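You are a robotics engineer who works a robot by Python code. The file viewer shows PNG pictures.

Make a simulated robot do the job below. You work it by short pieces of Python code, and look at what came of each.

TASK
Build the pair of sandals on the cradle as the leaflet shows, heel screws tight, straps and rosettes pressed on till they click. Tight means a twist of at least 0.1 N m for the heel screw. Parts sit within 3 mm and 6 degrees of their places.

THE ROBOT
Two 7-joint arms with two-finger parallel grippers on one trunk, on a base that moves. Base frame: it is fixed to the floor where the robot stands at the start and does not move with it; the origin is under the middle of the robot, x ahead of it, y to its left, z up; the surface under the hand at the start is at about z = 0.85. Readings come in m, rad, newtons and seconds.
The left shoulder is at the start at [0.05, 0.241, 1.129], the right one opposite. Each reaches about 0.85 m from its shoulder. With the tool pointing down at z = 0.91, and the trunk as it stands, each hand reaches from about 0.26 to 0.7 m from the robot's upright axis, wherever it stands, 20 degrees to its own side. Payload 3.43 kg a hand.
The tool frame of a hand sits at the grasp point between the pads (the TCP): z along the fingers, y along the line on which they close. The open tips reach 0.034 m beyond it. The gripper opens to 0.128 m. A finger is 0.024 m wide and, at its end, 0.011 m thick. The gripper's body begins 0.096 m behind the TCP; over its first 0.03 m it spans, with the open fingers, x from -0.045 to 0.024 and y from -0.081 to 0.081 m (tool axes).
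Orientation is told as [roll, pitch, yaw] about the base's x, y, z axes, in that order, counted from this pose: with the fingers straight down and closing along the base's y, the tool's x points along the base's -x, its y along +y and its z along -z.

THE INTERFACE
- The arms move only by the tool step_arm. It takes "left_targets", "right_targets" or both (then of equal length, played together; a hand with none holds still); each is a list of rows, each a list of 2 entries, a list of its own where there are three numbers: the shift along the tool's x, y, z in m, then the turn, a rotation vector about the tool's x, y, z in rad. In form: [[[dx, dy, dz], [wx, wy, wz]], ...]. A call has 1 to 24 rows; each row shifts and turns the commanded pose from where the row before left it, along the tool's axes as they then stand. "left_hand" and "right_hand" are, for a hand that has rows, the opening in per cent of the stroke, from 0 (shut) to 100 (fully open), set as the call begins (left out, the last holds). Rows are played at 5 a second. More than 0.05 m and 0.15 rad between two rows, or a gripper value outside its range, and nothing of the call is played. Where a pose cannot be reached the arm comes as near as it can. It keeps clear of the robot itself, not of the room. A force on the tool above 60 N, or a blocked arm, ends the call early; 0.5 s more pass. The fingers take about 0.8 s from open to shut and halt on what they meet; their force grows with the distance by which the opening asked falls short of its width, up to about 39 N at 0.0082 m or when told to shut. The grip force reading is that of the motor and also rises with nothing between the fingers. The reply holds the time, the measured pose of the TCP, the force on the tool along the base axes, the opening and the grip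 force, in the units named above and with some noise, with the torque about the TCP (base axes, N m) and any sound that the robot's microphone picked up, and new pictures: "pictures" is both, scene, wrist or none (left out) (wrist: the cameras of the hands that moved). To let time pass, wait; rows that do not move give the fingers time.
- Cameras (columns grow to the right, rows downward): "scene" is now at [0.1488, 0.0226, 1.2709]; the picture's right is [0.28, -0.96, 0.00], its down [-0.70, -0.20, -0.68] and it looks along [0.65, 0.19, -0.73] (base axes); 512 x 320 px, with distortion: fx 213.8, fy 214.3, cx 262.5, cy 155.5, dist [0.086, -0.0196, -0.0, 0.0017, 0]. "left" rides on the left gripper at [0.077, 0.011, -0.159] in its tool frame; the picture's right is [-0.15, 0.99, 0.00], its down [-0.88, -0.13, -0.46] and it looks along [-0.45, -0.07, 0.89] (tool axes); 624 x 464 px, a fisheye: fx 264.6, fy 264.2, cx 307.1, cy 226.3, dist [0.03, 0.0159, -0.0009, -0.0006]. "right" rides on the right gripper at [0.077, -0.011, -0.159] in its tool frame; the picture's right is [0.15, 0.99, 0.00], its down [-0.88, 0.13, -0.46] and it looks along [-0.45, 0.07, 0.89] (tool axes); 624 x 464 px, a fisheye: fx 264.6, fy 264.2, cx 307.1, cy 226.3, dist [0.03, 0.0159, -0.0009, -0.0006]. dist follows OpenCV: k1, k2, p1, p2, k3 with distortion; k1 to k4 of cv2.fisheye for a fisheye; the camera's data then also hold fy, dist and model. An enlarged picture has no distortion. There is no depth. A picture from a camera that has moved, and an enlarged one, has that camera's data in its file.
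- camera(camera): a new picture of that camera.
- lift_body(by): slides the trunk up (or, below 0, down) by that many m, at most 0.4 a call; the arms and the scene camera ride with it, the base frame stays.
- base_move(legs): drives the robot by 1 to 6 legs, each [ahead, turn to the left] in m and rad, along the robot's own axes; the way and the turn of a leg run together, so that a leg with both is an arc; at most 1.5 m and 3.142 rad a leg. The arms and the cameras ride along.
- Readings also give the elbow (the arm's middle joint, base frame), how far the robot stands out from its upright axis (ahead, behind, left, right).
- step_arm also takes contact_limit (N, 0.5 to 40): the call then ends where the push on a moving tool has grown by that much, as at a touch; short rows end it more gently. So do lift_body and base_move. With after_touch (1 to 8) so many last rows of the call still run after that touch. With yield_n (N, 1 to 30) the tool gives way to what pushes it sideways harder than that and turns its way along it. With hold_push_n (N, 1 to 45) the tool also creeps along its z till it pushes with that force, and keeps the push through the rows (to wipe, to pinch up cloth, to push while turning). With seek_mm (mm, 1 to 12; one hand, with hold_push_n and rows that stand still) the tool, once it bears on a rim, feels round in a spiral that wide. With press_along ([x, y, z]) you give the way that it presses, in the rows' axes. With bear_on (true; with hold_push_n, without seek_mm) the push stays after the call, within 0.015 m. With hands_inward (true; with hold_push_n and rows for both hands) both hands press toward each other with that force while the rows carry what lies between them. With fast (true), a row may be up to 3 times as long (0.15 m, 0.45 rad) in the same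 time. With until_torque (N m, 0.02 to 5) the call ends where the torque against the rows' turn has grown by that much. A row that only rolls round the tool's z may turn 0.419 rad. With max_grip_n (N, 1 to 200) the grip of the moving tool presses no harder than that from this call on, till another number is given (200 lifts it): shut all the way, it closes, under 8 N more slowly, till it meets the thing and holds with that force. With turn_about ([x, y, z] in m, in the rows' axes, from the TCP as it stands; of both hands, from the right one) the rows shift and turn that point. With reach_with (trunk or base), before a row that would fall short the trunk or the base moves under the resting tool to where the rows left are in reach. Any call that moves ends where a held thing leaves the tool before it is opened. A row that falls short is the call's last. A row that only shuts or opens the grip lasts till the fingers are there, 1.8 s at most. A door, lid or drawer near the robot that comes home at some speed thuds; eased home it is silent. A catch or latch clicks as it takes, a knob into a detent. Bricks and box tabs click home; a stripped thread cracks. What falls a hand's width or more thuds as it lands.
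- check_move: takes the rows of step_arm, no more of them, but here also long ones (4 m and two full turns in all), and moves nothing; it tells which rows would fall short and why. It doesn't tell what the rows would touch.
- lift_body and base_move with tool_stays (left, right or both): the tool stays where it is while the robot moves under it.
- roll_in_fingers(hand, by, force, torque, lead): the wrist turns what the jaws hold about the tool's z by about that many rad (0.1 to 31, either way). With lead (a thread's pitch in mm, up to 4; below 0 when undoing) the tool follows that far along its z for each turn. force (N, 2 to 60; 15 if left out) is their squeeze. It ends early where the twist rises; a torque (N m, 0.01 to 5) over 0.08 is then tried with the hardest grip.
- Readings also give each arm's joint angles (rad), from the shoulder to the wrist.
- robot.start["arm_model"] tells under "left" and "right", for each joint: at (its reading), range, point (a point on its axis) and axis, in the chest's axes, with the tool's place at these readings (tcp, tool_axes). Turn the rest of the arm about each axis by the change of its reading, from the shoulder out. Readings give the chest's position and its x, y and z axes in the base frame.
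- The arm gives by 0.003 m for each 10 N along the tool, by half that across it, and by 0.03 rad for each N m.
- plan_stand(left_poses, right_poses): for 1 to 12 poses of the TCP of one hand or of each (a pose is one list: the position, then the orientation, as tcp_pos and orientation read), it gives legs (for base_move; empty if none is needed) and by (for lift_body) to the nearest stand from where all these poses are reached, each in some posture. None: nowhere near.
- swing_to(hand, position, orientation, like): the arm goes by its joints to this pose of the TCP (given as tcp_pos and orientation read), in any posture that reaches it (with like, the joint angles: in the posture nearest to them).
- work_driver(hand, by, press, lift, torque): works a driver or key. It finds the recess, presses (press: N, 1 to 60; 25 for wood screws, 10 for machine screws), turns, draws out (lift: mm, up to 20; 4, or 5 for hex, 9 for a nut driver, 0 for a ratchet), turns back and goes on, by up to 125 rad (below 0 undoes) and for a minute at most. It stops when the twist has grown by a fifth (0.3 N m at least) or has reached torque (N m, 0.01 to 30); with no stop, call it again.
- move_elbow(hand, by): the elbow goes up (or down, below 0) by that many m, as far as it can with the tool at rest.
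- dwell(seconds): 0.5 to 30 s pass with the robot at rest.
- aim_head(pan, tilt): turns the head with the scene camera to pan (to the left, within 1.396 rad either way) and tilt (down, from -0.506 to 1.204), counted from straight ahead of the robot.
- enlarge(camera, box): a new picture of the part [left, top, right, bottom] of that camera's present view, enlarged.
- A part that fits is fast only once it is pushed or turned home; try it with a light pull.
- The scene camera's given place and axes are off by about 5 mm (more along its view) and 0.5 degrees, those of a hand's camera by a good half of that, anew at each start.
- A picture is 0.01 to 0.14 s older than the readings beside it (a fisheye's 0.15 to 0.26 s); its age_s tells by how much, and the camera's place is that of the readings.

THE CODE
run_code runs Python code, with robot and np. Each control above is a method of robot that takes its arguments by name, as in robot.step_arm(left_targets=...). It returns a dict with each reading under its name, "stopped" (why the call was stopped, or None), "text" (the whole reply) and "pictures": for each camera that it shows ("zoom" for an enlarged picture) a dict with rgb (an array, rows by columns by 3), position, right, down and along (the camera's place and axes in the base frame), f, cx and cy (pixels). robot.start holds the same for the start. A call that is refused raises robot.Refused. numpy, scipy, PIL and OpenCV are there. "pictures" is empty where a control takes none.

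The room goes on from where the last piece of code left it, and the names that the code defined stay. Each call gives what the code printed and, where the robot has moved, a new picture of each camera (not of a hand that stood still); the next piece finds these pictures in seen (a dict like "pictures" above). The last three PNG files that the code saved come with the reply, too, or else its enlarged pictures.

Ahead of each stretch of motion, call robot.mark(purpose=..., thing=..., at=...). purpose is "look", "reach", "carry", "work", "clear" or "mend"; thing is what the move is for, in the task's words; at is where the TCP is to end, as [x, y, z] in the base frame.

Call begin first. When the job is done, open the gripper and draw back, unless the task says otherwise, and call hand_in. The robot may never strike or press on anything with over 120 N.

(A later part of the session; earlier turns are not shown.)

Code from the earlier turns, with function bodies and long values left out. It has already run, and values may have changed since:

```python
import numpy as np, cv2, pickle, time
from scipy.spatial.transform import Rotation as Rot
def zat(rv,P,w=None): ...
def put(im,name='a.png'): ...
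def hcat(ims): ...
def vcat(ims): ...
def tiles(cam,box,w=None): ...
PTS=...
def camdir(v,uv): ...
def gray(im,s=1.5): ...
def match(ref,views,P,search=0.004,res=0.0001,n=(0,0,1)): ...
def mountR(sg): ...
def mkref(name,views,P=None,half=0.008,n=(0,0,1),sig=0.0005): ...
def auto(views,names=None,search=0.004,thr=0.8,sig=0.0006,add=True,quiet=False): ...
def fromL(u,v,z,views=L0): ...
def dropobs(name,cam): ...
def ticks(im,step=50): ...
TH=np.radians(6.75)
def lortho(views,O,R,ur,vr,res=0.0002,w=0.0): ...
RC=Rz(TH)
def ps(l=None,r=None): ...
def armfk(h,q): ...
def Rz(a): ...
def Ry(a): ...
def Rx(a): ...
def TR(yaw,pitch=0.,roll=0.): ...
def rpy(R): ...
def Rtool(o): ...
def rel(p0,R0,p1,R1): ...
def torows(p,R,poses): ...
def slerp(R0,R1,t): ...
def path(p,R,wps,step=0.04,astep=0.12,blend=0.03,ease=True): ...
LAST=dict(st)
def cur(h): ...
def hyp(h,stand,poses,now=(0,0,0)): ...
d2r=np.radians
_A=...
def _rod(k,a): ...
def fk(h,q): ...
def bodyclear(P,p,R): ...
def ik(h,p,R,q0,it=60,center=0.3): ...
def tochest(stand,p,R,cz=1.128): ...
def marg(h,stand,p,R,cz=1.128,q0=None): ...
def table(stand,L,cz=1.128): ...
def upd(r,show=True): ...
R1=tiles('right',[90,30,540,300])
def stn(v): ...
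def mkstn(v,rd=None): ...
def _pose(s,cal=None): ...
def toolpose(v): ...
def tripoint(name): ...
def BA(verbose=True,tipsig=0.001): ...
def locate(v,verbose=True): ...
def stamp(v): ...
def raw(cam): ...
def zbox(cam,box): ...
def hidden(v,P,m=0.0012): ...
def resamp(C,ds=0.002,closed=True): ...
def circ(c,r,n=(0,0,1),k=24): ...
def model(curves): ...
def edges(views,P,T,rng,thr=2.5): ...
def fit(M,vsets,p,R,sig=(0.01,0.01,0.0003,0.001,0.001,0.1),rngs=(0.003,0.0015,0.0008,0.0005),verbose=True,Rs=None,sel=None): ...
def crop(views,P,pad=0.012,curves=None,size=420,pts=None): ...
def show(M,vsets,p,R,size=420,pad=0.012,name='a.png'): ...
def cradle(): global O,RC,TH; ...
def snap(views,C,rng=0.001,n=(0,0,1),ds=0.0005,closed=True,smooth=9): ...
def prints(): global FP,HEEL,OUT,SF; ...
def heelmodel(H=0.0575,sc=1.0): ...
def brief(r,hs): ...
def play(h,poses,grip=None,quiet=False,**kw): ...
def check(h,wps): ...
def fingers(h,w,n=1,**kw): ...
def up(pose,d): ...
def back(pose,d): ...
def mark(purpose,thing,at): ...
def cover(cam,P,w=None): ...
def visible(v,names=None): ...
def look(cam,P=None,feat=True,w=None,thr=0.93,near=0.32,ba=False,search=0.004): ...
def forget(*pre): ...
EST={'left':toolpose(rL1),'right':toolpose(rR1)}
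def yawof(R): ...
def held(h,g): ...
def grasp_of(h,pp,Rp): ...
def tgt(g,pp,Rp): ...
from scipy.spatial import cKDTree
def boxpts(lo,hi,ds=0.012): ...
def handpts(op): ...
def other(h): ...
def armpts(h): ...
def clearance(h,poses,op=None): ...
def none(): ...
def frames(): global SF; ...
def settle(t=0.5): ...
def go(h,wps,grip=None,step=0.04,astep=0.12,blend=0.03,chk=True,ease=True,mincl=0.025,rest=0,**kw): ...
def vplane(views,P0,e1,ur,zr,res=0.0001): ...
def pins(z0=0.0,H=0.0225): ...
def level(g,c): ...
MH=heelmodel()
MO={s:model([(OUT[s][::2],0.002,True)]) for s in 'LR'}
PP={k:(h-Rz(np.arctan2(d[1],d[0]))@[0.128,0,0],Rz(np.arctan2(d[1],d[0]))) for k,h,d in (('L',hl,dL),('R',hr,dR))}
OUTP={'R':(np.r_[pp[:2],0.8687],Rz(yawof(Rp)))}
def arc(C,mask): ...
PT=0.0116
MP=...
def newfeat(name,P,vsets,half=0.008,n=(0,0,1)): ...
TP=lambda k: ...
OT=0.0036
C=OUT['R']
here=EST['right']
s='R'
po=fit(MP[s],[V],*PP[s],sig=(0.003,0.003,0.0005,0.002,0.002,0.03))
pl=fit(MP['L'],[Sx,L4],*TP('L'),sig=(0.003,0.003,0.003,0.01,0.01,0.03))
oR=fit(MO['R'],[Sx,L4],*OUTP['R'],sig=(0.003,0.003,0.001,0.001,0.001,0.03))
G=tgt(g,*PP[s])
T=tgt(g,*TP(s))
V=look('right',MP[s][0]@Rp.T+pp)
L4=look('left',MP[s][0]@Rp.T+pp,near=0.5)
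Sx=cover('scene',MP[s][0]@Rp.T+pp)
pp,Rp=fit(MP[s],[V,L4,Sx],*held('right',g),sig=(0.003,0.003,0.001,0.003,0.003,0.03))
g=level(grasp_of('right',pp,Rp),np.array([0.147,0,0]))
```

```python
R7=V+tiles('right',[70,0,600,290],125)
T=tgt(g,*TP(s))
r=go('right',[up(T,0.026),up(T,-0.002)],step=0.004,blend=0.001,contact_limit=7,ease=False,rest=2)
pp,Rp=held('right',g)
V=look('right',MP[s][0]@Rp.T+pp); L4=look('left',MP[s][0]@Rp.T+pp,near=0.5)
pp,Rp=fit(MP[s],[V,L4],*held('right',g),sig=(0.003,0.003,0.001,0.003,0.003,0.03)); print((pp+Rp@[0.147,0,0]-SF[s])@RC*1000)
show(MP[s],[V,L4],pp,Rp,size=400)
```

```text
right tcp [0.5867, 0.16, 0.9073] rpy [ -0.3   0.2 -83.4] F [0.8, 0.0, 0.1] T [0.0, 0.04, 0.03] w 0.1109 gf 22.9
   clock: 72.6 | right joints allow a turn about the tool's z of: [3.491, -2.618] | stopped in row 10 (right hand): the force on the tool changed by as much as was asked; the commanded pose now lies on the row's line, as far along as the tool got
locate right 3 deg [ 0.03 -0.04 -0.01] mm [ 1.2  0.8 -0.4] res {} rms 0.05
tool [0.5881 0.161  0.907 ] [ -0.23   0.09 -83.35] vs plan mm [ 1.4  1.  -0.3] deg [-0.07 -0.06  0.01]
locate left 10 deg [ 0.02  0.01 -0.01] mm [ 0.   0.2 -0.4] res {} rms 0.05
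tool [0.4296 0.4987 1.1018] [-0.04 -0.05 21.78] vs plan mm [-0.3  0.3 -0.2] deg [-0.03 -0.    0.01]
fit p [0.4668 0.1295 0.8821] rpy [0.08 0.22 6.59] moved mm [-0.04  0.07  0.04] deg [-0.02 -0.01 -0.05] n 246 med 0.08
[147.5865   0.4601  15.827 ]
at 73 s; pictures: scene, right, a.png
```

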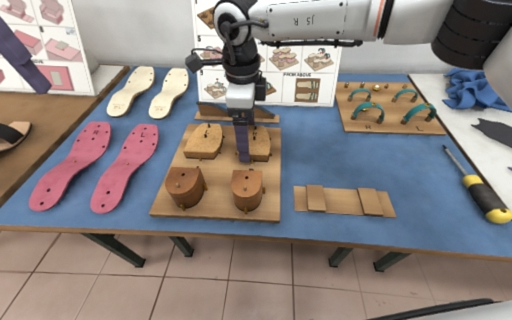

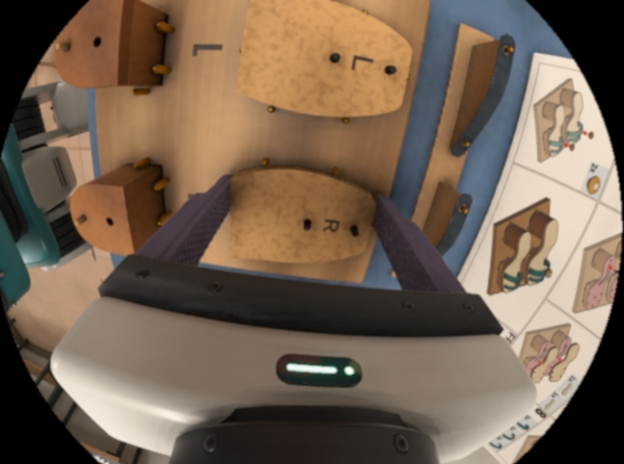

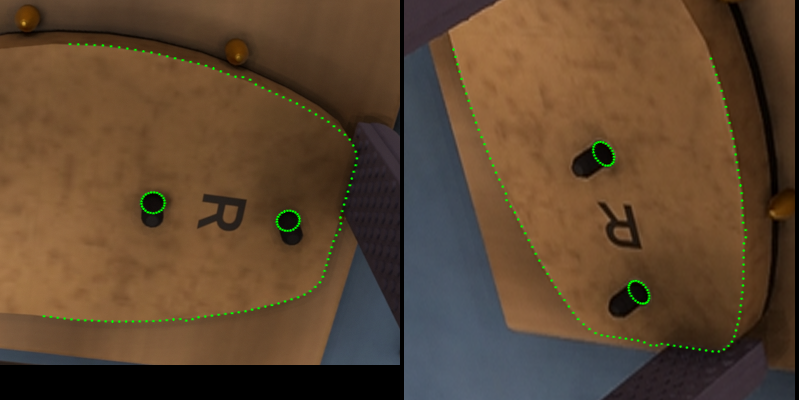

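```python
L5=look('left',np.array([[x,y,0.865] for x in np.arange(0.35,0.61,0.02) for y in np.arange(0.38,0.61,0.02)]),near=0.5,w=104)
S2=look('scene',np.array([[x,y,0.865] for x in np.arange(0.35,0.61,0.02) for y in np.arange(0.38,0.61,0.02)]))
def frame2(a,b,la,lb):
    """frame from two world points a,b with part coordinates la,lb (both on v=0), no roll"""
    d=b-a; yaw=np.arctan2(d[1],d[0]); e=np.array(lb)-la
    pit=-(np.arctan2(d[2],np.hypot(d[0],d[1]))-np.arctan2(e[2],e[0])); R=Rz(yaw)@Ry(pit); return a-R@np.array(la),R
PM={'R':frame2(PTS['mR_dowel'],PTS['mR_toe'],[-0.045,0,0],[0.166,0,-0.0415])}
p,R=PM['R']; print(np.degrees(Rot.from_matrix(R).as_euler('xyz')))
for k in ('mR_dowel','mR_screw','mR_mid','mR_toe'): print(k,(PTS[k]-p)@R*1000)
def hprof(u,K=np.array([[-0.1,0],[0.0,0],[0.015,-0.002],[0.03,-0.009],[0.068,-0.0305],[0.085,-0.039],[0.097,-0.0415],[0.3,-0.0415]])): return np.interp(u,K[:,0],K[:,1])
ims=[lortho(vs,p,R,(-0.075,0.195),(-0.055,0.055),0.0003,w=lambda U,V:hprof(U)).drawn(0.01) for vs in (L5,S2,R1)]
put(hcat(ims))
```

```text
locate left 10 deg [ 0.02  0.02 -0.01] mm [ 0.1  0.2 -0.4] res {} rms 0.07
tool [0.4296 0.4986 1.1018] [-0.03 -0.04 21.77] vs plan mm [ 0. -0. -0.] deg [ 0.    0.01 -0.  ]
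locate scene 9 deg [-0. -0. -0.] mm [-0.1  0.1  0.1] res {} rms 0.04
[  0.     -15.2662   6.5945]
mR_dowel [-45.   0.   0.]
mR_screw [-17.5294  -0.1765  -0.0077]
mR_mid [128.3347   0.1477 -41.7276]
mR_toe [166.3134   0.     -41.5616]
at 73 s; pictures: a.png
```

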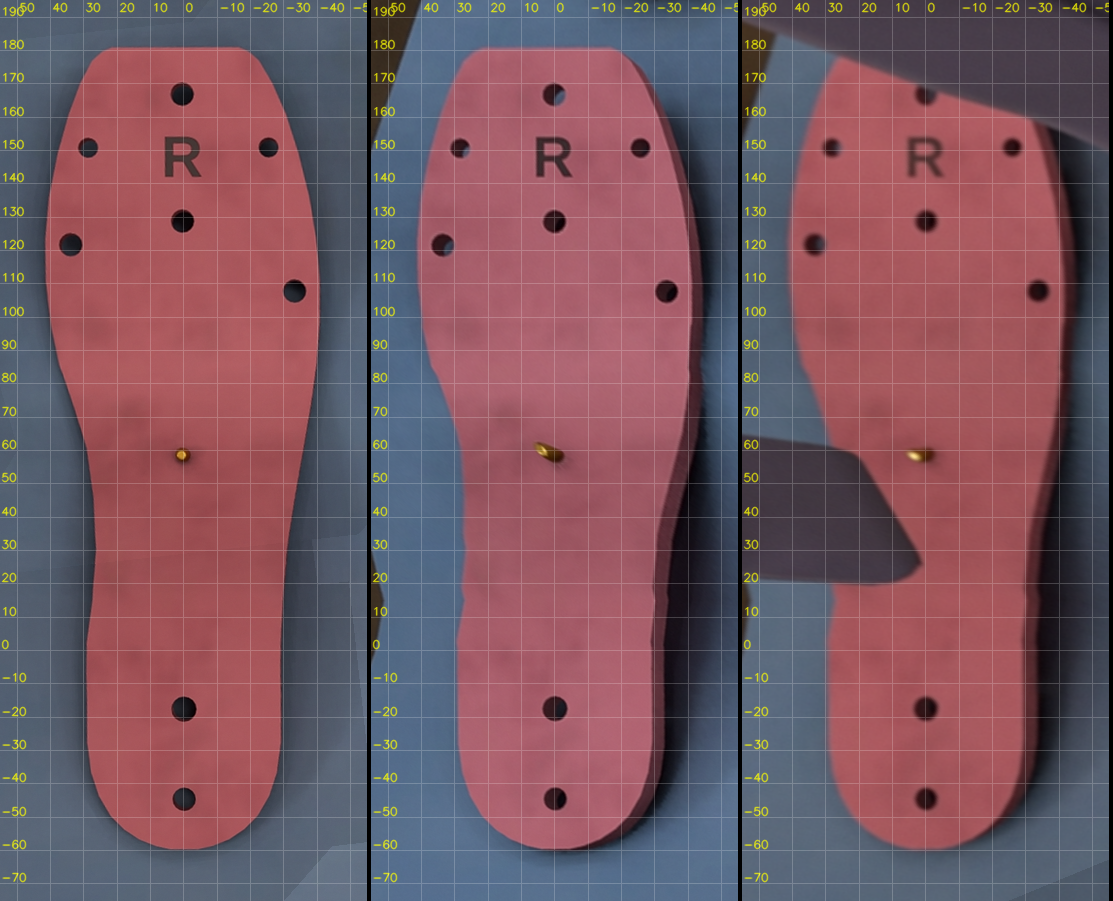

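```python
from scipy.ndimage import gaussian_filter1d as g1
def sides(views,p,R,hf,mask,ur=(-0.062,0.184)):
    o=lortho(views,p,R,ur,(-0.055,0.055),0.0002,w=lambda U,V:hf(U)); m=mask(cv2.GaussianBlur(o.img.astype(np.float32),(0,0),1)); us=o.w(np.c_[np.zeros(len(m)),np.arange(len(m))])[:,0]
    l=np.array([o.y0-(np.argmax(r)-0.5)*o.res if r.any() else np.nan for r in m]); r_=np.array([o.y0-(len(r)-0.5-np.argmax(r[::-1]))*o.res if r.any() else np.nan for r in m])
    return us[::-1],l[::-1],r_[::-1]
pink=lambda im:(im[...,0]-im[...,1])>35
UK=np.arange(-0.01,0.1101,0.004); HK=hprof(UK)
for it in range(4):
    hf=lambda u:np.interp(u,UK,HK)
    u,l1,r1=sides(L5,p,R,hf,pink); u,l2,r2=sides(S2,p,R,hf,pink)
    c=(S2[0].pose()[0]-p)@R; k=(0.03-c[1])/(c[2]+0.02); d=g1(np.nan_to_num(l2-l1),6); off=(np.median(d[(u>-0.03)&(u<-0.005)])+np.median(d[(u>0.11)&(u<0.125)]))/2
    HK=HK+np.interp(UK,u,d-off)/k*((UK>-0.004)&(UK<0.104))
print(off,np.round(HK*1000,1))
hf=lambda u:np.interp(u,UK,HK)
u,l1,r1=sides(L5,p,R,hf,pink)
for x in np.arange(-0.02,0.07,0.004): print(int(round(x*1000)),np.round(np.array([np.interp(x,u,l1),np.interp(x,u,r1),np.interp(x,u,l1-r1)])*1000,1),end='; ')
stand=(0.0755,0.015,0.379)
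print()
for yw in (0,np.pi):
    L=[('pickR','left',[0.415,0.538,0.885],Rz(0.115)@Ry(-0.266)@TR(yw-0.1)),('pickL','left',[0.43,0.42,0.885],Rz(0.115)@Ry(-0.266)@TR(yw+0.1)),('plR','left',[0.485,0.13,0.945],TR(TH+yw-0.1)),('plL','left',[0.47,0.255,0.945],TR(TH+yw+0.1))]
    for nme,h,P,Rr in L:
        q0=_A[h][2].copy(); q0[6]+=yw
        q,err,m,c,_=marg(h,stand,P,Rr,q0=q0); print(nme,round(err,3),round(m,2),round(c,3),q.round(2))
none()
```

```text
-0.0003325865608108005 [  0.    0.    0.3   0.2  -0.4  -1.2  -2.   -2.7  -4.6  -6.6  -8.6 -10.5 -13.  -15.5 -18.  -20.5 -23.  -25.5 -28.  -30.6 -32.6 -34.5 -36.4 -38.3 -39.3 -40.
 -40.8 -41.6 -41.7 -41.5 -41.5]
-20 [ 29.1 -29.3  58.4]; -16 [ 29.1 -29.3  58.4]; -12 [ 29.1 -29.3  58.4]; -8 [ 29.3 -29.1  58.4]; -4 [ 29.1 -29.1  58.2]; 0 [ 29.1 -29.3  58.4]; 4 [ 28.9 -29.3  58.2]; 8 [ 28.3 -29.5  57.8]; 12 [ 27.9 -29.7  57.6]; 16 [ 27.3 -29.9  57.2]; 20 [ 27.1 -30.1  57.2]; 24 [ 26.7 -30.5  57.2]; 28 [ 26.5 -30.9  57.4]; 32 [ 26.3 -31.3  57.6]; 36 [ 26.5 -31.9  58.4]; 40 [ 26.7 -32.5  59.2]; 44 [ 27.1 -33.1  60.2]; 48 [ 27.5 -33.7  61.2]; 52 [ 28.1 -34.5  62.6]; 56 [ 28.7 -35.1  63.8]; 60 [ 29.3 -35.9  65.2]; 64 [ 30.5 -36.5  67. ]; 68 [ 31.7 -37.1  68.8]; 
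pickR 0.0 0.08 0.197 [ 1.61  1.18 -1.67  1.75 -1.65  1.25 -2.92]
pickL 0.0 0.54 0.185 [ 1.62  1.02 -1.68  1.97 -1.75  1.29 -2.32]
plR 0.0 0.48 0.084 [ 1.86  0.08 -1.74  1.5  -1.27  1.45 -2.12]
plL 0.0 0.55 0.126 [ 1.87  0.42 -1.79  1.66 -1.31  1.46 -2.1 ]
pickR 0.0 0.73 0.197 [ 1.56  1.18 -1.6   1.75 -1.67  1.27  0.22]
pickL 0.0 0.54 0.185 [ 1.61  1.02 -1.67  1.97 -1.75  1.3   0.82]
plR 0.0 0.48 0.084 [ 1.86  0.07 -1.75  1.5  -1.27  1.44  1.02]
plL 0.0 0.56 0.126 [ 1.88  0.41 -1.8   1.66 -1.3   1.45  1.04]
at 73 s; pictures: a.png
```

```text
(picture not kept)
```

```python
HK[:3]=0; HK[3]=-0.0001; HK[-3:]=-0.0415
hf=lambda u:np.interp(u,UK,HK)
u,l1,r1=sides(L5,p,R,hf,pink); k=~np.isnan(l1)&~np.isnan(r1); u,l1,r1=u[k],l1[k],r1[k]
MIDO=np.vstack([np.c_[u,l1,hf(u)][::3],np.c_[u,r1,hf(u)][::-3]])
HOLES={'dowel':(-0.045,0,0.0033),'screw':(-0.0176,0,0.0037),'mid':(0.1283,0,0.0033),'toe':(0.1663,0,0.0033),'wi':(0.1215,0.0335,0.0034),'wo':(0.1075,-0.0335,0.0034),'ni':(0.1505,0.028,0.0029),'no':(0.1507,-0.0258,0.0029)}
# refine the holes on the right midsole
for n,(a,b,rr) in list(HOLES.items()):
    C=snap(L5,circ([a,b,float(hf(a))],rr)@R.T+p,0.0008,n=R[:,2],ds=0.0004); C=(C-p)@R
    A=np.c_[2*C[:,0],2*C[:,1],np.ones(len(C))]; x=np.linalg.lstsq(A,(C[:,:2]**2).sum(1),rcond=None)[0]; HOLES[n]=(x[0],x[1],np.sqrt(x[2]+x[0]**2+x[1]**2))
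print({n:np.round(np.array(v)*1000,2).tolist() for n,v in HOLES.items()})
def midmodel(s,skip=()):
    m=np.array([1,1 if s=='R' else -1,1])
    return model([(MIDO*m,0.003,True)]+[(circ([a,b,float(hf(a))],rr)*m,0.0008,True) for n,(a,b,rr) in HOLES.items() if n not in skip])
MM={s:midmodel(s) for s in 'LR'}
PM['R']=fit(MM['R'],[L5,S2,R1],p,R,sig=(0.003,0.003,0.003,0.01,0.01,0.03))
d=PTS['mL_screw']-PTS['mL_dowel']; Rl=Rz(np.arctan2(d[1],d[0]))@Ry(d2r(-15.27))
PM['L']=fit(MM['L'],[L5,S2,R1],PTS['mL_dowel']-Rl@[-0.045,0,0],Rl,sig=(0.003,0.003,0.003,0.01,0.01,0.03))
def go2(wl,wr,gl=None,gr=None,step=0.04,astep=0.12,blend=0.03,rest=0,**kw):
    A=path(*EST['left'],wl,step,astep,blend); B=path(*EST['right'],wr,step,astep,blend); n=max(len(A),len(B))+rest
    A+=[A[-1]]*(n-len(A)); B+=[B[-1]]*(n-len(B)); assert n<=24,n
    Hl=handpts(max(gl or 0,LAST['left_grip_width'])); Hr=handpts(max(gr or 0,LAST['right_grip_width']))
    c=min(cKDTree(Hl@a[1].T+a[0]).query(Hr@b[1].T+b[0])[0].min() for a,b in zip(A,B))
    if c<0.025: raise RuntimeError('hands near %.3f'%c)
    a=dict(left_targets=torows(*EST['left'],A),right_targets=torows(*EST['right'],B))
    t=robot.check_move(**a)['text']
    if 'every row is in reach' not in t: raise RuntimeError(t)
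    if gl is not None: a['left_hand']=gl/0.128*100
    if gr is not None: a['right_hand']=gr/0.128*100
    r=upd(robot.step_arm(**a,**kw)); brief(r,['left','right'])
    for h,P in (('left',A),('right',B)):
        EST[h]=P[-1] if not r['stopped'] and np.linalg.norm(cur(h)[0]-P[-1][0])<0.006 else cur(h)
    return r
gm={s:(np.array([0.019,-0.00146*m,0.016]),TR(d2r(-4.6)*m)) for s,m in (('R',1),('L',-1))}
s='R'; g=gm[s]; G=tgt(g,*PM[s]); print(G[0],np.degrees(rpy(G[1])))
print(check('left',[back(G,0.08),back(G,0.035),G,up(G,0.09)]))
put(hcat([show(MM['R'],[L5,S2],*PM['R'],name=None),show(MM['L'],[L5,S2],*PM['L'],name=None)]))
```

```text
{'dowel': [-44.64, -0.09, 3.4], 'screw': [-17.61, -0.0, 3.67], 'mid': [128.76, 0.37, 3.29], 'toe': [166.94, 0.5, 3.36], 'wi': [121.72, 33.95, 3.37], 'wo': [107.76, -33.21, 3.33], 'ni': [150.81, 28.73, 2.89], 'no': [150.93, -25.45, 2.86]}
fit p [0.4035 0.5367 0.8687] rpy [  0.12 -15.19   6.56] moved mm [ 0.09  0.   -0.07] deg [ 0.11  0.08 -0.03] n 1068 med 0.09
fit p [0.4176 0.4175 0.8686] rpy [  0.08 -15.23   6.86] moved mm [-0.08  0.27 -0.24] deg [0.11 0.04 0.09] n 951 med 0.09
[0.4178 0.5368 0.8891] [  1.3621 -15.1283   1.7972]
every row is in reach
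at 73 s; pictures: scene, a.png
```

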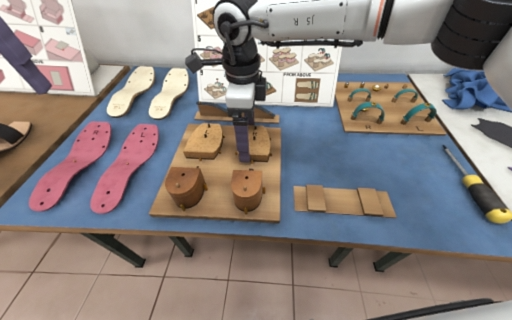

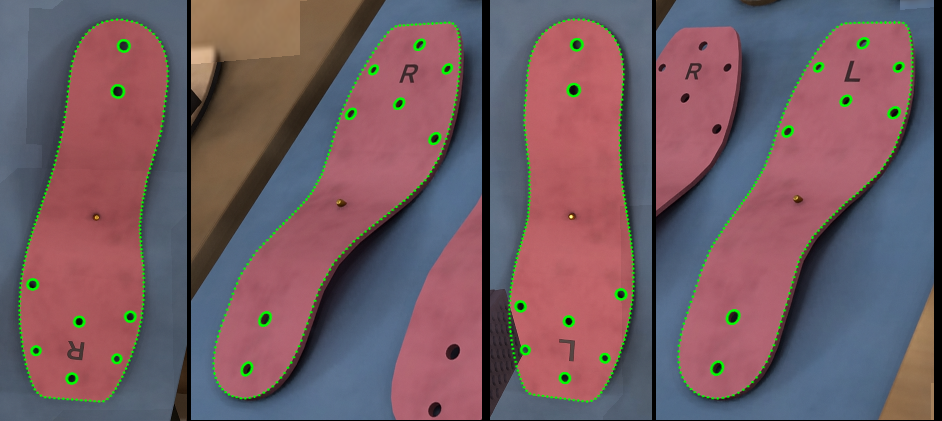

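```python
A=Rz(-np.arctan2(0.00057,0.2116)); fix=lambda P:(np.asarray(P)-[-0.04464,-0.00009,0])@A.T+[-0.045,0,0]
MIDO=fix(MIDO); HOLES={n:(*fix([a,b,0])[:2],rr) for n,(a,b,rr) in HOLES.items()}; MM={s:midmodel(s) for s in 'LR'}
for s in 'LR': PM[s]=fit(MM[s],[L5,S2,R1],*PM[s],sig=(0.003,0.003,0.003,0.01,0.01,0.03))
gm={s:(np.array([0.019,-0.0015*m,0.016]),TR(d2r(-4.7)*m)) for s,m in (('R',1),('L',-1))}
s='R'; g=gm[s]; G=tgt(g,*PM[s])
here=EST['right']; WAIT=(np.array([0.62,-0.10,0.99]),TR(d2r(-83)))
mark('clear','right platform',WAIT[0])
r=fingers('right',0.126,quiet=True)
mark('reach','right midsole',G[0])
r=go2([back(G,0.09),back(G,0.04)],[up(here,0.06),WAIT],gl=0.078,gr=0.04*0+0.126,rest=2)
V=look('left',MM[s][0]@PM[s][1].T+PM[s][0])
po=fit(MM[s],[V],*PM[s],sig=(0.003,0.003,0.001,0.003,0.003,0.03)); show(MM[s],[V],*po,size=450)
```

```text
fit p [0.4179 0.4175 0.8687] rpy [  0.13 -15.23   6.7 ] moved mm [ 0.36 -0.03  0.  ] deg [ 0.   -0.   -0.15] n 951 med 0.09
fit p [0.4039 0.5368 0.8688] rpy [  0.07 -15.19   6.72] moved mm [ 0.36  0.03 -0.  ] deg [0.   0.   0.15] n 1068 med 0.09
left tcp [0.4059, 0.5369, 0.9275] rpy [  1.1 -15.4   1.9] F [0.2, 0.0, 0.5] T [0.0, 0.0, -0.04] w 0.0778 gf 0.1
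right tcp [0.6218, -0.1028, 0.9907] rpy [  0.   -0.1 -82.6] F [0.2, 0.0, 0.2] T [0.02, 0.01, 0.02] w 0.126 gf 0.0
   clock: 75.7 | left joints allow a turn about the tool's z of: [0.0, -5.76] | right joints allow a turn about the tool's z of: [3.665, -2.269]
locate left 1 deg [ 0.03 -0.04  0.01] mm [1.1 1.  0.4] res {} rms 0.06
tool [0.4067 0.5376 0.9284] [  1.15 -15.4    2.07] vs plan mm [-1.   2.   0.6] deg [-0.18 -0.28  0.16]
fit p [0.4037 0.5367 0.8695] rpy [ -0.07 -15.39   6.75] moved mm [-0.01 -0.08  0.73] deg [-0.13 -0.21  0.02] n 304 med 0.04
at 76 s; pictures: scene, right, left, a.png
```

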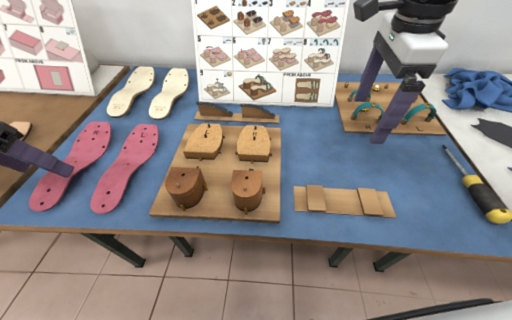

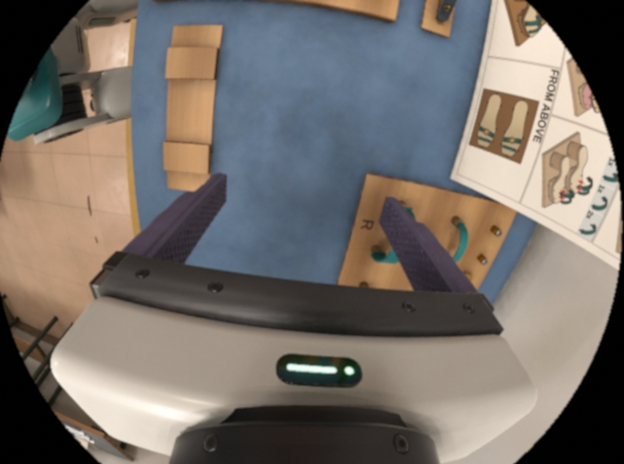

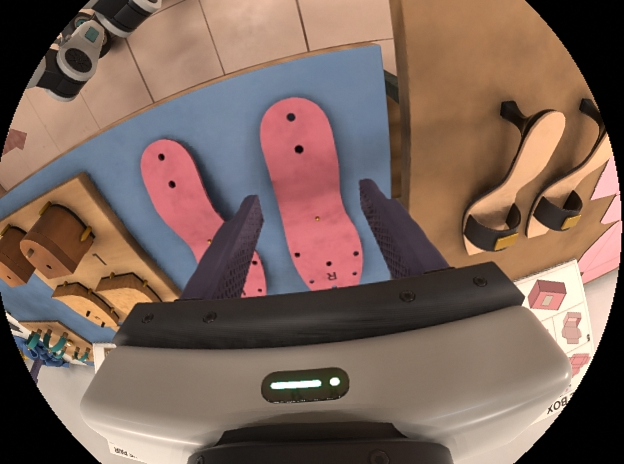

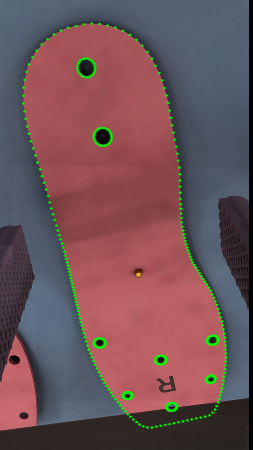

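```python
GM=tgt(g,*po)
R8=look('right',np.array([[x,y,0.87] for x in np.arange(0.7,0.96,0.03) for y in np.arange(-0.3,-0.03,0.03)]),w=104)
Sx=look('scene',np.vstack([np.vstack([MH[0]@RC.T+SF[k],MP[k][0]@RC.T+SF[k]+[0,0,0.016]]) for k in 'LR']))
HP={};PLP={};PIN={};ims=[]
for k in 'LR':
    HP[k]=fit(MH,[Sx,R7,L4],SF[k],RC,sig=(0.003,0.003,0.001,0.001,0.001,0.03))
    PLP[k]=fit(MP[k],[Sx]+([R7,L4] if k=='L' else []),SF[k]+[0,0,0.0158],RC,sig=(0.003,0.003,0.0001 if k=='R' else 0.001,0.001,0.001,0.03))
    row=[];PIN[k]=[]
    for P0,rr,vv in ((HP[k][0]+HP[k][1]@[-0.045,0,0.0575+0.009],0.0019,[Sx,R7,L4]),(PLP[k][0]+PLP[k][1]@[0.128,0,0.0105],0.0016,[Sx,R7,L4] if k=='L' else [Sx,L4]),(PLP[k][0]+PLP[k][1]@[0.166,0,0.0105],0.0016,[Sx,R7,L4] if k=='L' else [Sx,L4])):
        Mx=model([(circ([0,0,0],rr),0.0005,True)]); PIN[k].append(P0); print(k,(P0-SF[k])@RC*1000)
        row+=[np.clip(show(Mx,[x],P0,RC,size=150,pad=0.005,name=None)*1.5,0,255).astype(np.uint8) for x in vv]
    ims.append(hcat(row))
put(vcat(ims))
```

```text
tool [ 0.6219 -0.1028  0.991 ] [  0.01  -0.07 -82.7 ] vs plan mm [ 1.9 -2.8  1. ] deg [-0.07 -0.02  0.3 ]
locate scene 8 deg [-0.01 -0.   -0.  ] mm [-0.   0.2  0. ] res {} rms 0.06
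fit p [0.4507 0.2521 0.8657] rpy [ 0.02 -0.    6.89] moved mm [-0.86  0.41  0.03] deg [ 0.02 -0.    0.09] n 362 med 0.14
fit p [0.4522 0.252  0.8815] rpy [0.04 0.01 6.69] moved mm [0.54 0.16 0.04] deg [ 0.04  0.01 -0.11] n 423 med 0.07
L [-45.8634   0.3199  66.5241]
L [128.5389  -0.091   26.3213]
L [166.5389  -0.1644  26.3158]
fit p [0.4654 0.1293 0.8656] rpy [ 0.09 -0.02  7.12] moved mm [-0.81  0.92 -0.08] deg [ 0.09 -0.02  0.33] n 351 med 0.14
fit p [0.467  0.129  0.8814] rpy [0.03 0.02 6.83] moved mm [ 0.7   0.47 -0.04] deg [0.03 0.02 0.03] n 150 med 0.07
R [-45.8339   0.5636  66.4019]
R [128.7039   0.5358  26.224 ]
R [166.7039   0.5563  26.2118]
at 76 s; pictures: a.png
```

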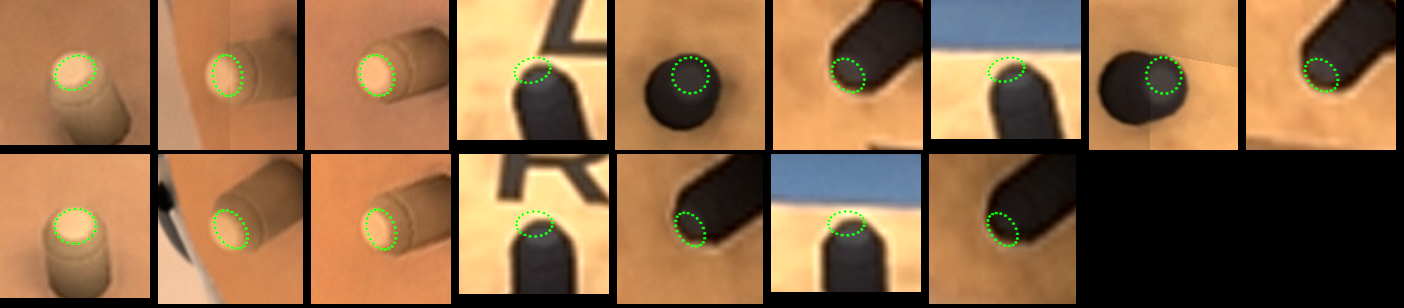

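```python
r=go('left',[GM],step=0.02,quiet=True)
r=fingers('left',0.0,max_grip_n=30)
forget('mR_')
MT_=0.004
TM={'R':(SF['R']+RC@[-0.0005,0.0003,0.0575+MT_],RC),'L':(SF['L']+RC@[-0.0005,0.0001,0.0575+MT_],RC@Rz(d2r(-0.1)))}
T=tgt(g,*TM[s])
mark('carry','right midsole',T[0])
mid=(np.array([0.44,0.44,T[0][2]+0.04]),slerp(GM[1],T[1],0.7))
r=go('left',[up(GM,0.05),mid,up(T,0.04),up(T,0.016)],blend=0.03,rest=2)
pp,Rp=held('left',g)
V=look('left',MM[s][0]@Rp.T+pp); Sx=cover('scene',MM[s][0]@Rp.T+pp)
pp,Rp=fit(MM[s],[V,Sx],*held('left',g),sig=(0.003,0.003,0.002,0.02,0.02,0.03))
g=grasp_of('left',pp,Rp); print(g[0],np.degrees(rpy(g[1])))
def holes_vs(pp,Rp,s):
    for n,P in zip(('dowel','mid','toe'),PIN[s]):
        a,b,_=HOLES[n]; print(n,np.round((pp+Rp@[a,0,float(hf(a))-MT_]-P)@RC*1000,1),end='  ')
    print()
holes_vs(pp,Rp,s); show(MM[s],[V,Sx],pp,Rp,size=500)
```

```text
left tcp [0.419, 0.5336, 0.8891] rpy [  1.4 -15.2   1.5] F [-0.2, 0.3, 0.2] T [-0.05, 0.0, 0.0] w 0.0568 gf 26.0
   clock: 78.0 | left joints allow a turn about the tool's z of: [0.0, -5.76]
left tcp [0.4837, 0.1247, 0.9566] rpy [0.1 0.4 2.1] F [0.2, -0.9, -0.6] T [-0.01, 0.06, -0.01] w 0.0568 gf 25.7
   clock: 81.3 | left joints allow a turn about the tool's z of: [0.873, -5.585]
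locate left 4 deg [-0.   -0.01 -0.01] mm [-0.   0.6 -0. ] res {} rms 0.12
tool [0.4836 0.126  0.9564] [0.11 0.37 2.13] vs plan mm [-1.3 -3.5 -2.8] deg [0.09 0.38 0.03]
fit p [0.4647 0.1249 0.9407] rpy [0.31 0.3  6.94] moved mm [ 0.23 -0.3   0.22] deg [ 0.17 -0.06  0.11] n 278 med 0.1
[ 0.0188 -0.0012  0.0158] [-0.1773  0.047  -4.8097]
dowel [-1.3 -4.   4.9]  mid [-2.6 -3.3  2.7]  toe [-2.4 -3.2  2.5]
at 81 s; pictures: scene, left, a.png
```

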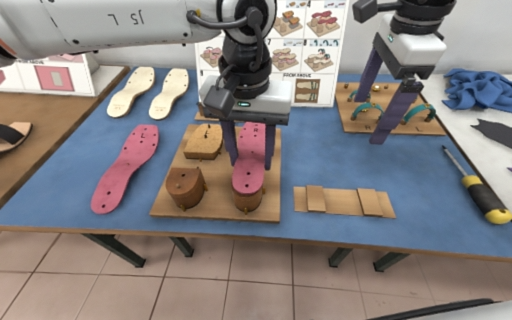

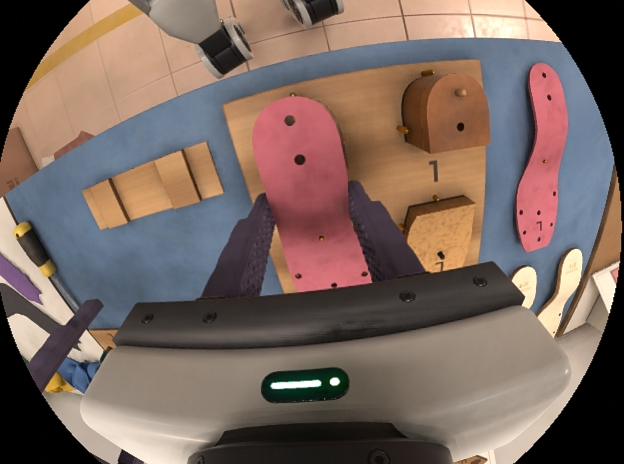

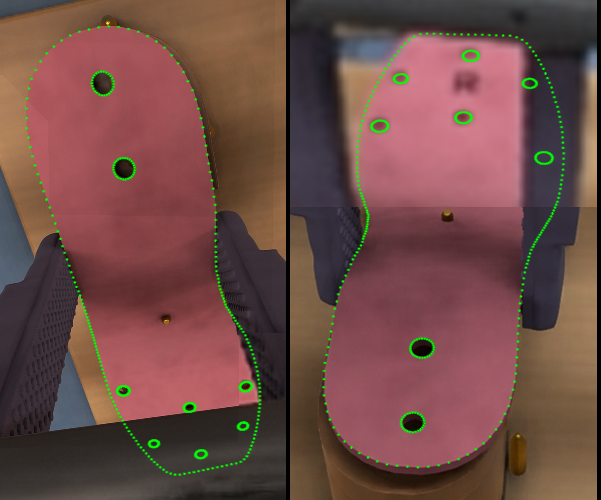

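```python
T=tgt(g,*TM[s])
r=go('left',[up(T,0.0125)],step=0.004,rest=2,ease=False,quiet=True)
pp,Rp=held('left',g)
V=look('left',MM[s][0]@Rp.T+pp); Sx=cover('scene',(MM[s][0]@Rp.T+pp)); Sx+=[zat(Sx[0],pp+Rp@[0.14,0,-0.04],88)]
pp,Rp=fit(MM[s],[V,Sx],*held('left',g),sig=(0.003,0.003,0.002,0.02,0.02,0.03))
holes_vs(pp,Rp,s); show(MM[s],[V,Sx],pp,Rp,size=400)
```

```text
locate left 4 deg [ 0.   -0.04 -0.06] mm [ 1.1 -0.9 -0. ] res {} rms 0.16
tool [0.485 0.13  0.956] [ 0.08 -0.1   1.6 ] vs plan mm [0.4 0.2 0.5] deg [ 0.26 -0.14 -0.38]
fit p [0.466  0.1294 0.9405] rpy [-0.03 -0.14  6.44] moved mm [-0.18  0.27  0.38] deg [-0.27  0.03  0.03] n 277 med 0.1
dowel [0.6 0.6 4.4]  mid [-0.4 -0.4  3.4]  toe [-0.2 -0.7  3.5]
at 82 s; pictures: scene, left, a.png
```

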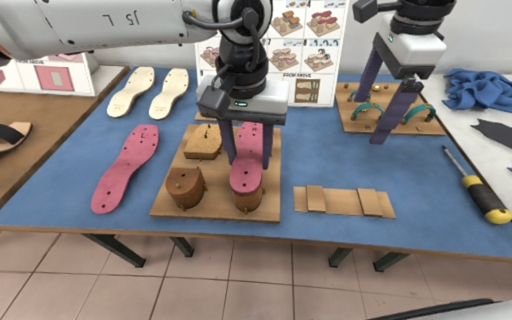

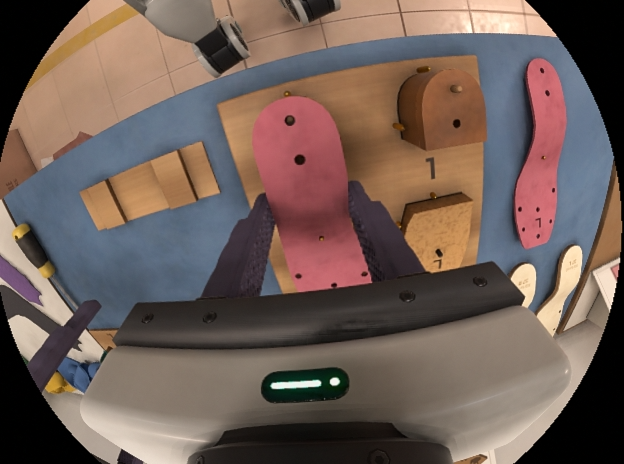

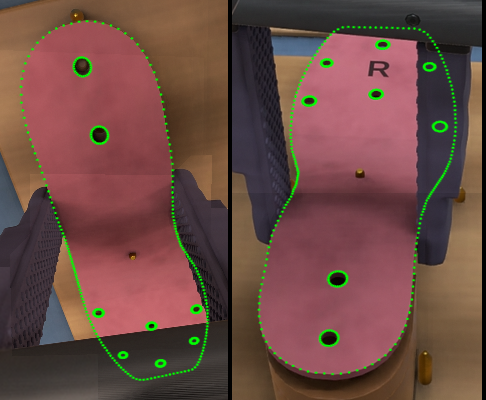

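```python
g=grasp_of('left',pp,Rp); T=tgt(g,*TM[s]); here=EST['left']
T=((T[0]+np.r_[here[0][:2],T[0][2]])/2,slerp(here[1],T[1],0.6))
r=go('left',[up(T,0.010),up(T,-0.002)],step=0.003,blend=0.001,contact_limit=7,ease=False,rest=2)
pp,Rp=held('left',g)
V=look('left',MM[s][0]@Rp.T+pp); Sx=cover('scene',(MM[s][0]@Rp.T+pp)); Sx+=[zat(Sx[0],pp+Rp@[0.14,0,-0.04],88)]
pp,Rp=fit(MM[s],[V,Sx],*held('left',g),sig=(0.003,0.003,0.002,0.02,0.02,0.03))
holes_vs(pp,Rp,s); print((pp-SF[s])@RC*1000); put(hcat([crop(x,MM[s][0]@Rp.T+pp,size=450).img for x in (V,Sx)]))
```

```text
left tcp [0.486, 0.1301, 0.9432] rpy [-0.1  0.1  1.9] F [-2.3, 0.5, 4.9] T [-0.04, 0.06, -0.03] w 0.0568 gf 25.2
   clock: 84.0 | left joints allow a turn about the tool's z of: [0.873, -5.411]
locate left 4 deg [ 0.02  0.   -0.02] mm [-0.2 -0.3  0.2] res {} rms 0.12
tool [0.4852 0.1301 0.9425] [-0.1   0.09  1.94] vs plan mm [0.3 0.4 1.9] deg [-0.19  0.11  0.12]
fit p [0.4665 0.1292 0.9269] rpy [-0.03  0.11  6.77] moved mm [ 0.23 -0.22 -0.26] deg [ 0.16  0.04 -0.  ] n 274 med 0.1
dowel [ 1.   0.1 -9.1]  mid [ -0.2   0.  -10.8]  toe [ -0.    0.  -10.9]  
[ 0.1987  0.652  61.1789]
at 84 s; pictures: scene, left, a.png
```

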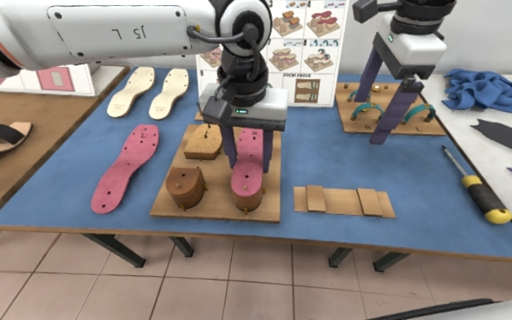

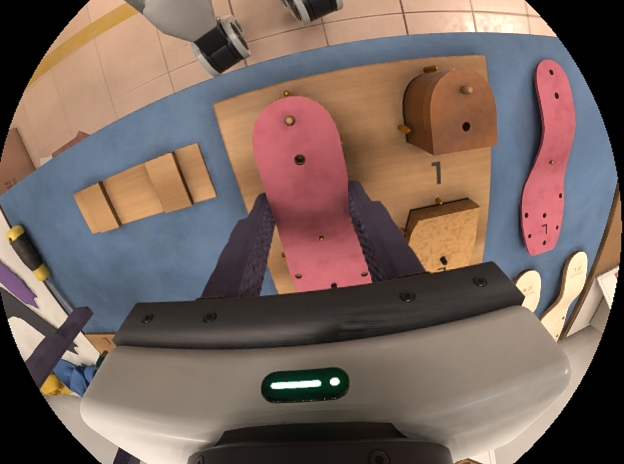

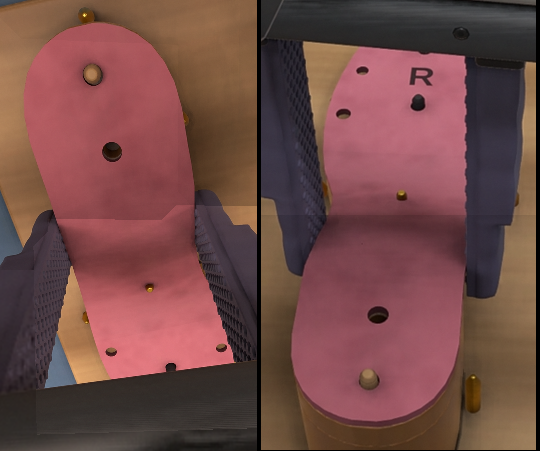

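```python
here=EST['left']
mark('clear','right midsole',up(here,0.05)[0])
r=fingers('left',0.078,quiet=True)
s='L'; g=gm[s]; G=tgt(g,*PM[s])
mark('reach','left midsole',G[0])
via=(np.array([0.43,0.38,0.995]),slerp(here[1],G[1],0.8))
r=go('left',[up(here,0.055),via,back(G,0.065),back(G,0.04)],blend=0.03,rest=2)
V=look('left',MM[s][0]@PM[s][1].T+PM[s][0])
po=fit(MM[s],[V],*PM[s],sig=(0.003,0.003,0.001,0.003,0.003,0.03)); GM=tgt(g,*po)
Sx=cover('scene',(MM['R'][0]@RC.T+TM['R'][0]))
MID={'R':fit(MM['R'],[Sx],*TM['R'],sig=(0.003,0.003,0.0003,0.001,0.001,0.03))}; print((MID['R'][0]-SF['R'])@RC*1000)
put(hcat([show(MM[s],[V],*po,size=400,name=None),crop(Sx,MM['R'][0]@RC.T+TM['R'][0],0.03,size=500).img]))
```

```text
left tcp [0.4219, 0.4206, 0.9259] rpy [ -1.3 -15.   11.7] F [0.9, -0.5, 0.5] T [0.01, 0.01, 0.02] w 0.0774 gf 0.0
   clock: 87.9 | left joints allow a turn about the tool's z of: [0.524, -5.236]
locate left 3 deg [ 0.02 -0.02 -0.05] mm [ 0.1 -0.1  0.4] res {} rms 0.11
tool [0.4222 0.42   0.9265] [ -1.23 -15.03  11.61] vs plan mm [ 0.9  0.7 -1.3] deg [-0.1   0.14  0.02]
fit p [0.418  0.4174 0.8687] rpy [  0.13 -15.41   6.76] moved mm [-0.01 -0.08 -0.07] deg [ 0.02 -0.18  0.06] n 300 med 0.04
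fit p [0.4665 0.1292 0.9269] rpy [-0.02  0.05  6.79] moved mm [ 0.77  0.43 -0.32] deg [-0.02  0.05 -0.01] n 386 med 0.07
[ 0.2666  0.727  61.1805]
at 88 s; pictures: scene, left, a.png
```

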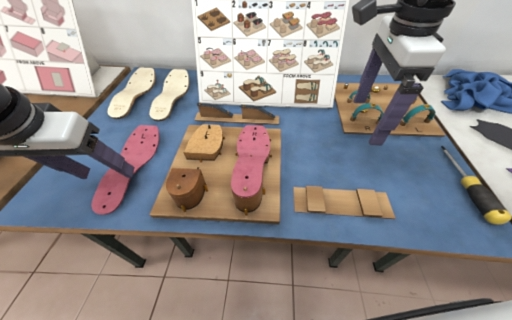

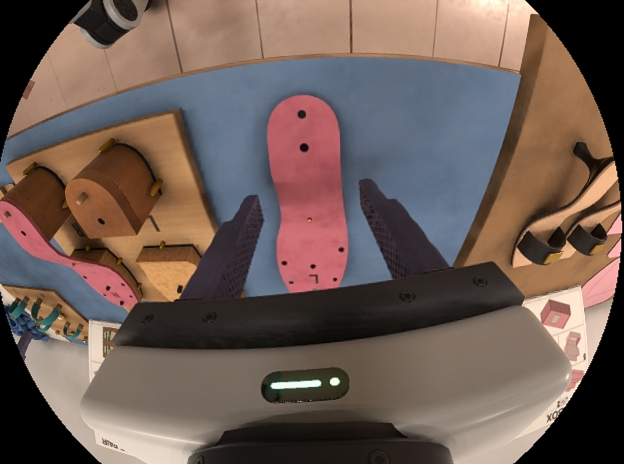

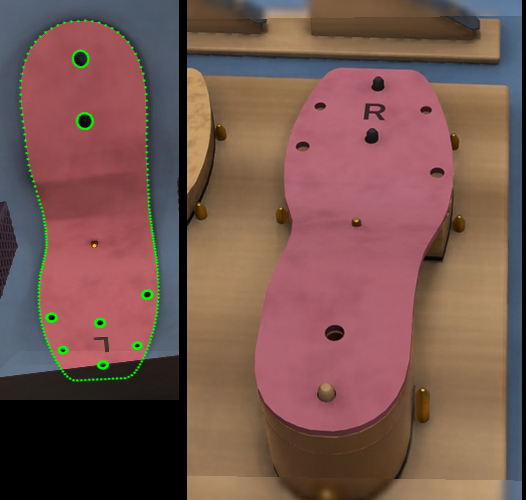

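```python
forget('hhR','mL_')
pR_,RR_=MID['R']
for n,uv in (('mRlet',(0.148,0.0)),('mRwi',HOLES['wi'][:2]),('mRwo',HOLES['wo'][:2]),('mRsc',HOLES['screw'][:2])):
    mkref(n,Sx,pR_+RR_@[uv[0],uv[1],float(hf(uv[0]))],0.009 if n=='mRlet' else 0.0055)
r=go('left',[GM],step=0.02,quiet=True)
r=fingers('left',0.0)
T=tgt(g,*TM[s])
mark('carry','left midsole',T[0])
mid=(np.array([0.445,0.38,T[0][2]+0.035]),slerp(GM[1],T[1],0.7))
r=go('left',[up(GM,0.05),mid,up(T,0.035),up(T,0.016)],blend=0.025,rest=2)
forget('hhL')
pp,Rp=held('left',g)
V=look('left',MM[s][0]@Rp.T+pp); Sx=cover('scene',MM[s][0]@Rp.T+pp); Sx+=[zat(Sx[0],pp+Rp@[0.14,0,-0.04],88)]
pp,Rp=fit(MM[s],[V,Sx],*held('left',g),sig=(0.003,0.003,0.002,0.02,0.02,0.03))
g=grasp_of('left',pp,Rp); print(g[0],np.degrees(rpy(g[1])))
holes_vs(pp,Rp,s); show(MM[s],[V,Sx],pp,Rp,size=400)
```

```text
left tcp [0.4309, 0.4209, 0.8882] rpy [ -1.1 -15.5  11.5] F [-0.3, -0.2, -0.8] T [0.05, -0.02, -0.01] w 0.0567 gf 27.0
   clock: 90.1 | left joints allow a turn about the tool's z of: [0.698, -5.236]
left tcp [0.4696, 0.2556, 0.9586] rpy [ 0.  -0.3 11.5] F [-0.4, 0.0, -0.1] T [0.01, -0.02, -0.02] w 0.0567 gf 26.8
   clock: 92.3 | left joints allow a turn about the tool's z of: [0.873, -5.585]
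no obs
tool [0.4692 0.2561 0.9581] [-0.01 -0.22 11.49] vs plan mm [-0.6  0.5 -1.1] deg [ 0.03 -0.22  0.09]
fit p [0.4521 0.2524 0.9416] rpy [-0.03  0.1   6.7 ] moved mm [ 1.5  -0.16 -0.42] deg [-0.03  0.32 -0.09] n 421 med 0.14
[0.0174 0.0017 0.0165] [ 0.007  -0.3241  4.7935]
dowel [1.4 0.3 5.5]  mid [0.3 0.4 3.9]  toe [0.5 0.4 3.8]
at 92 s; pictures: scene, left, a.png
```

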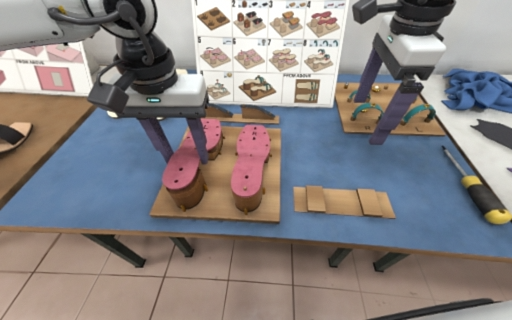

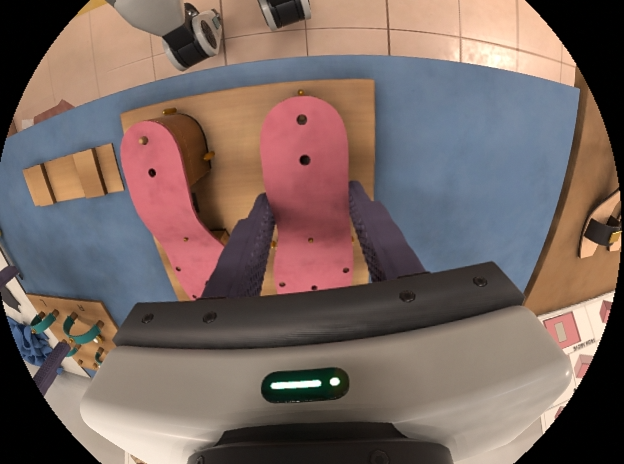

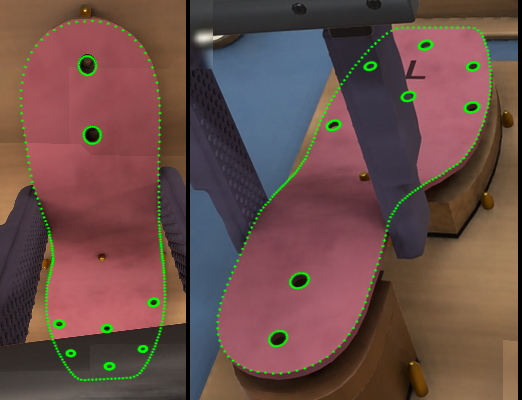

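```python
def world(M,pose): return M[0]@pose[1].T+pose[0],M[1]@pose[1].T
def register(vs,items,rngs=(0.003,0.0015,0.0008,0.0005),sig=(0.001,0.001,0.001,0.0016,0.0016,0.0016)):
    """correct a station by the edges of things whose pose is known"""
    W=[world(*it) for it in items]; P=np.vstack([w[0] for w in W]); T=np.vstack([w[1] for w in W])
    v=vs[0]; S=mkstn(v); c=v.pose()[0]
    p,R=fit((P-c,T),[vs],c,np.eye(3),sig=sig,rngs=rngs,verbose=False)
    Rd=Rot.from_rotvec(S['d'][:3]).as_matrix(); pn=R.T@(S['p']+S['d'][3:]-p)+c
    S['d']=np.r_[Rot.from_matrix(R.T@Rd).as_rotvec(),pn-S['p']]
    print('register',v.cam,'mm',np.round((c-p)*1000,2),'deg',np.round(-np.degrees(Rot.from_matrix(R).as_rotvec()),2))
    if v.cam!='scene': EST[v.cam]=toolpose(v)
MMs={s:midmodel(s,skip=('dowel','mid','toe')) for s in 'LR'}
V+=cover('left',world(MMs['R'],MID['R'])[0])[1:]
register(V,[(MMs['R'],MID['R'])])
a=fit(MM[s],[V],pp,Rp,sig=(0.003,0.003,0.002,0.02,0.02,0.03)); holes_vs(*a,s)
pp,Rp=fit(MM[s],[V,Sx],pp,Rp,sig=(0.003,0.003,0.002,0.02,0.02,0.03)); holes_vs(pp,Rp,s)
g=grasp_of('left',pp,Rp); print(g[0],np.degrees(rpy(g[1])))
put(hcat([show(MMs['R'],[V],*MID['R'],name=None),crop(V,[PIN['L'][0]],0.012,pts=[PIN['L'][0]],size=300).img]))
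```

```text
register left mm [ 0.27  0.03 -1.27] deg [-0.03 -0.02 -0.  ]
fit p [0.4518 0.2524 0.9414] rpy [-0.07  0.1   6.72] moved mm [-0.37  0.06 -0.15] deg [-0.04 -0.    0.03] n 201 med 0.06
dowel [1.  0.3 5.3]  mid [-0.   0.4  3.7]  toe [0.1 0.5 3.7]  
fit p [0.4519 0.2524 0.9416] rpy [-0.13  0.15  6.72] moved mm [-0.18  0.    0.06] deg [-0.11  0.05  0.02] n 433 med 0.12
dowel [1.2 0.2 5.6]  mid [0.1 0.3 3.8]  toe [0.3 0.3 3.7]  
[0.0179 0.0016 0.0152] [ 0.0831 -0.3965  4.7642]
at 92 s; pictures: a.png
```

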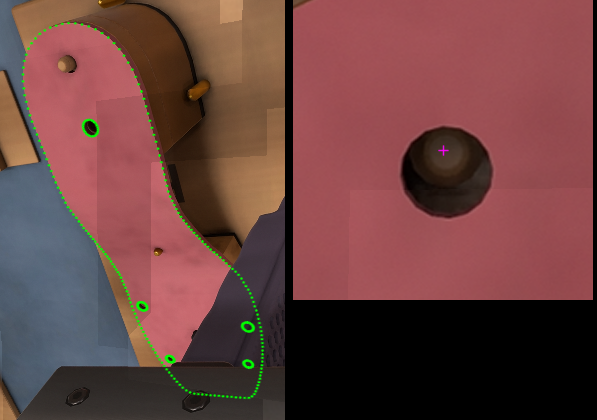

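```python
T=tgt(g,*TM[s])
r=go('left',[up(T,0.012),up(T,-0.002)],step=0.003,blend=0.001,contact_limit=7,ease=False,rest=2)
pp,Rp=held('left',g)
V=cover('left',np.vstack([MM[s][0]@Rp.T+pp,world(MMs['R'],MID['R'])[0]])); register(V,[(MMs['R'],MID['R'])])
Sx=cover('scene',(MM[s][0]@Rp.T+pp)); Sx+=[zat(Sx[0],pp+Rp@[0.14,0,-0.04],88)]
pp,Rp=fit(MMs[s],[V,Sx],*held('left',g),sig=(0.003,0.003,0.002,0.02,0.02,0.03))
holes_vs(pp,Rp,s); print((pp-SF[s])@RC*1000); put(hcat([crop(x,MM[s][0]@Rp.T+pp,size=450).img for x in (V,Sx)]))
```

```text
left tcp [0.4692, 0.2539, 0.9426] rpy [ 0.1 -0.3 11.5] F [-0.9, -0.1, 3.6] T [0.04, 0.02, 0.01] w 0.0567 gf 26.4
   clock: 94.0 | left joints allow a turn about the tool's z of: [0.873, -5.411]
register left mm [-0.28  0.5  -0.64] deg [-0.04 -0.05 -0.05]
fit p [0.4511 0.2515 0.9267] rpy [0.03 0.11 6.72] moved mm [-0.16  0.07  0.01] deg [0.04 0.05 0.02] n 377 med 0.06
dowel [ 0.2 -0.5 -9.4]  mid [ -0.9  -0.3 -11.1]  toe [ -0.7  -0.3 -11.1]  
[-0.6255 -0.261  61.0078]
at 94 s; pictures: scene, left, a.png
```

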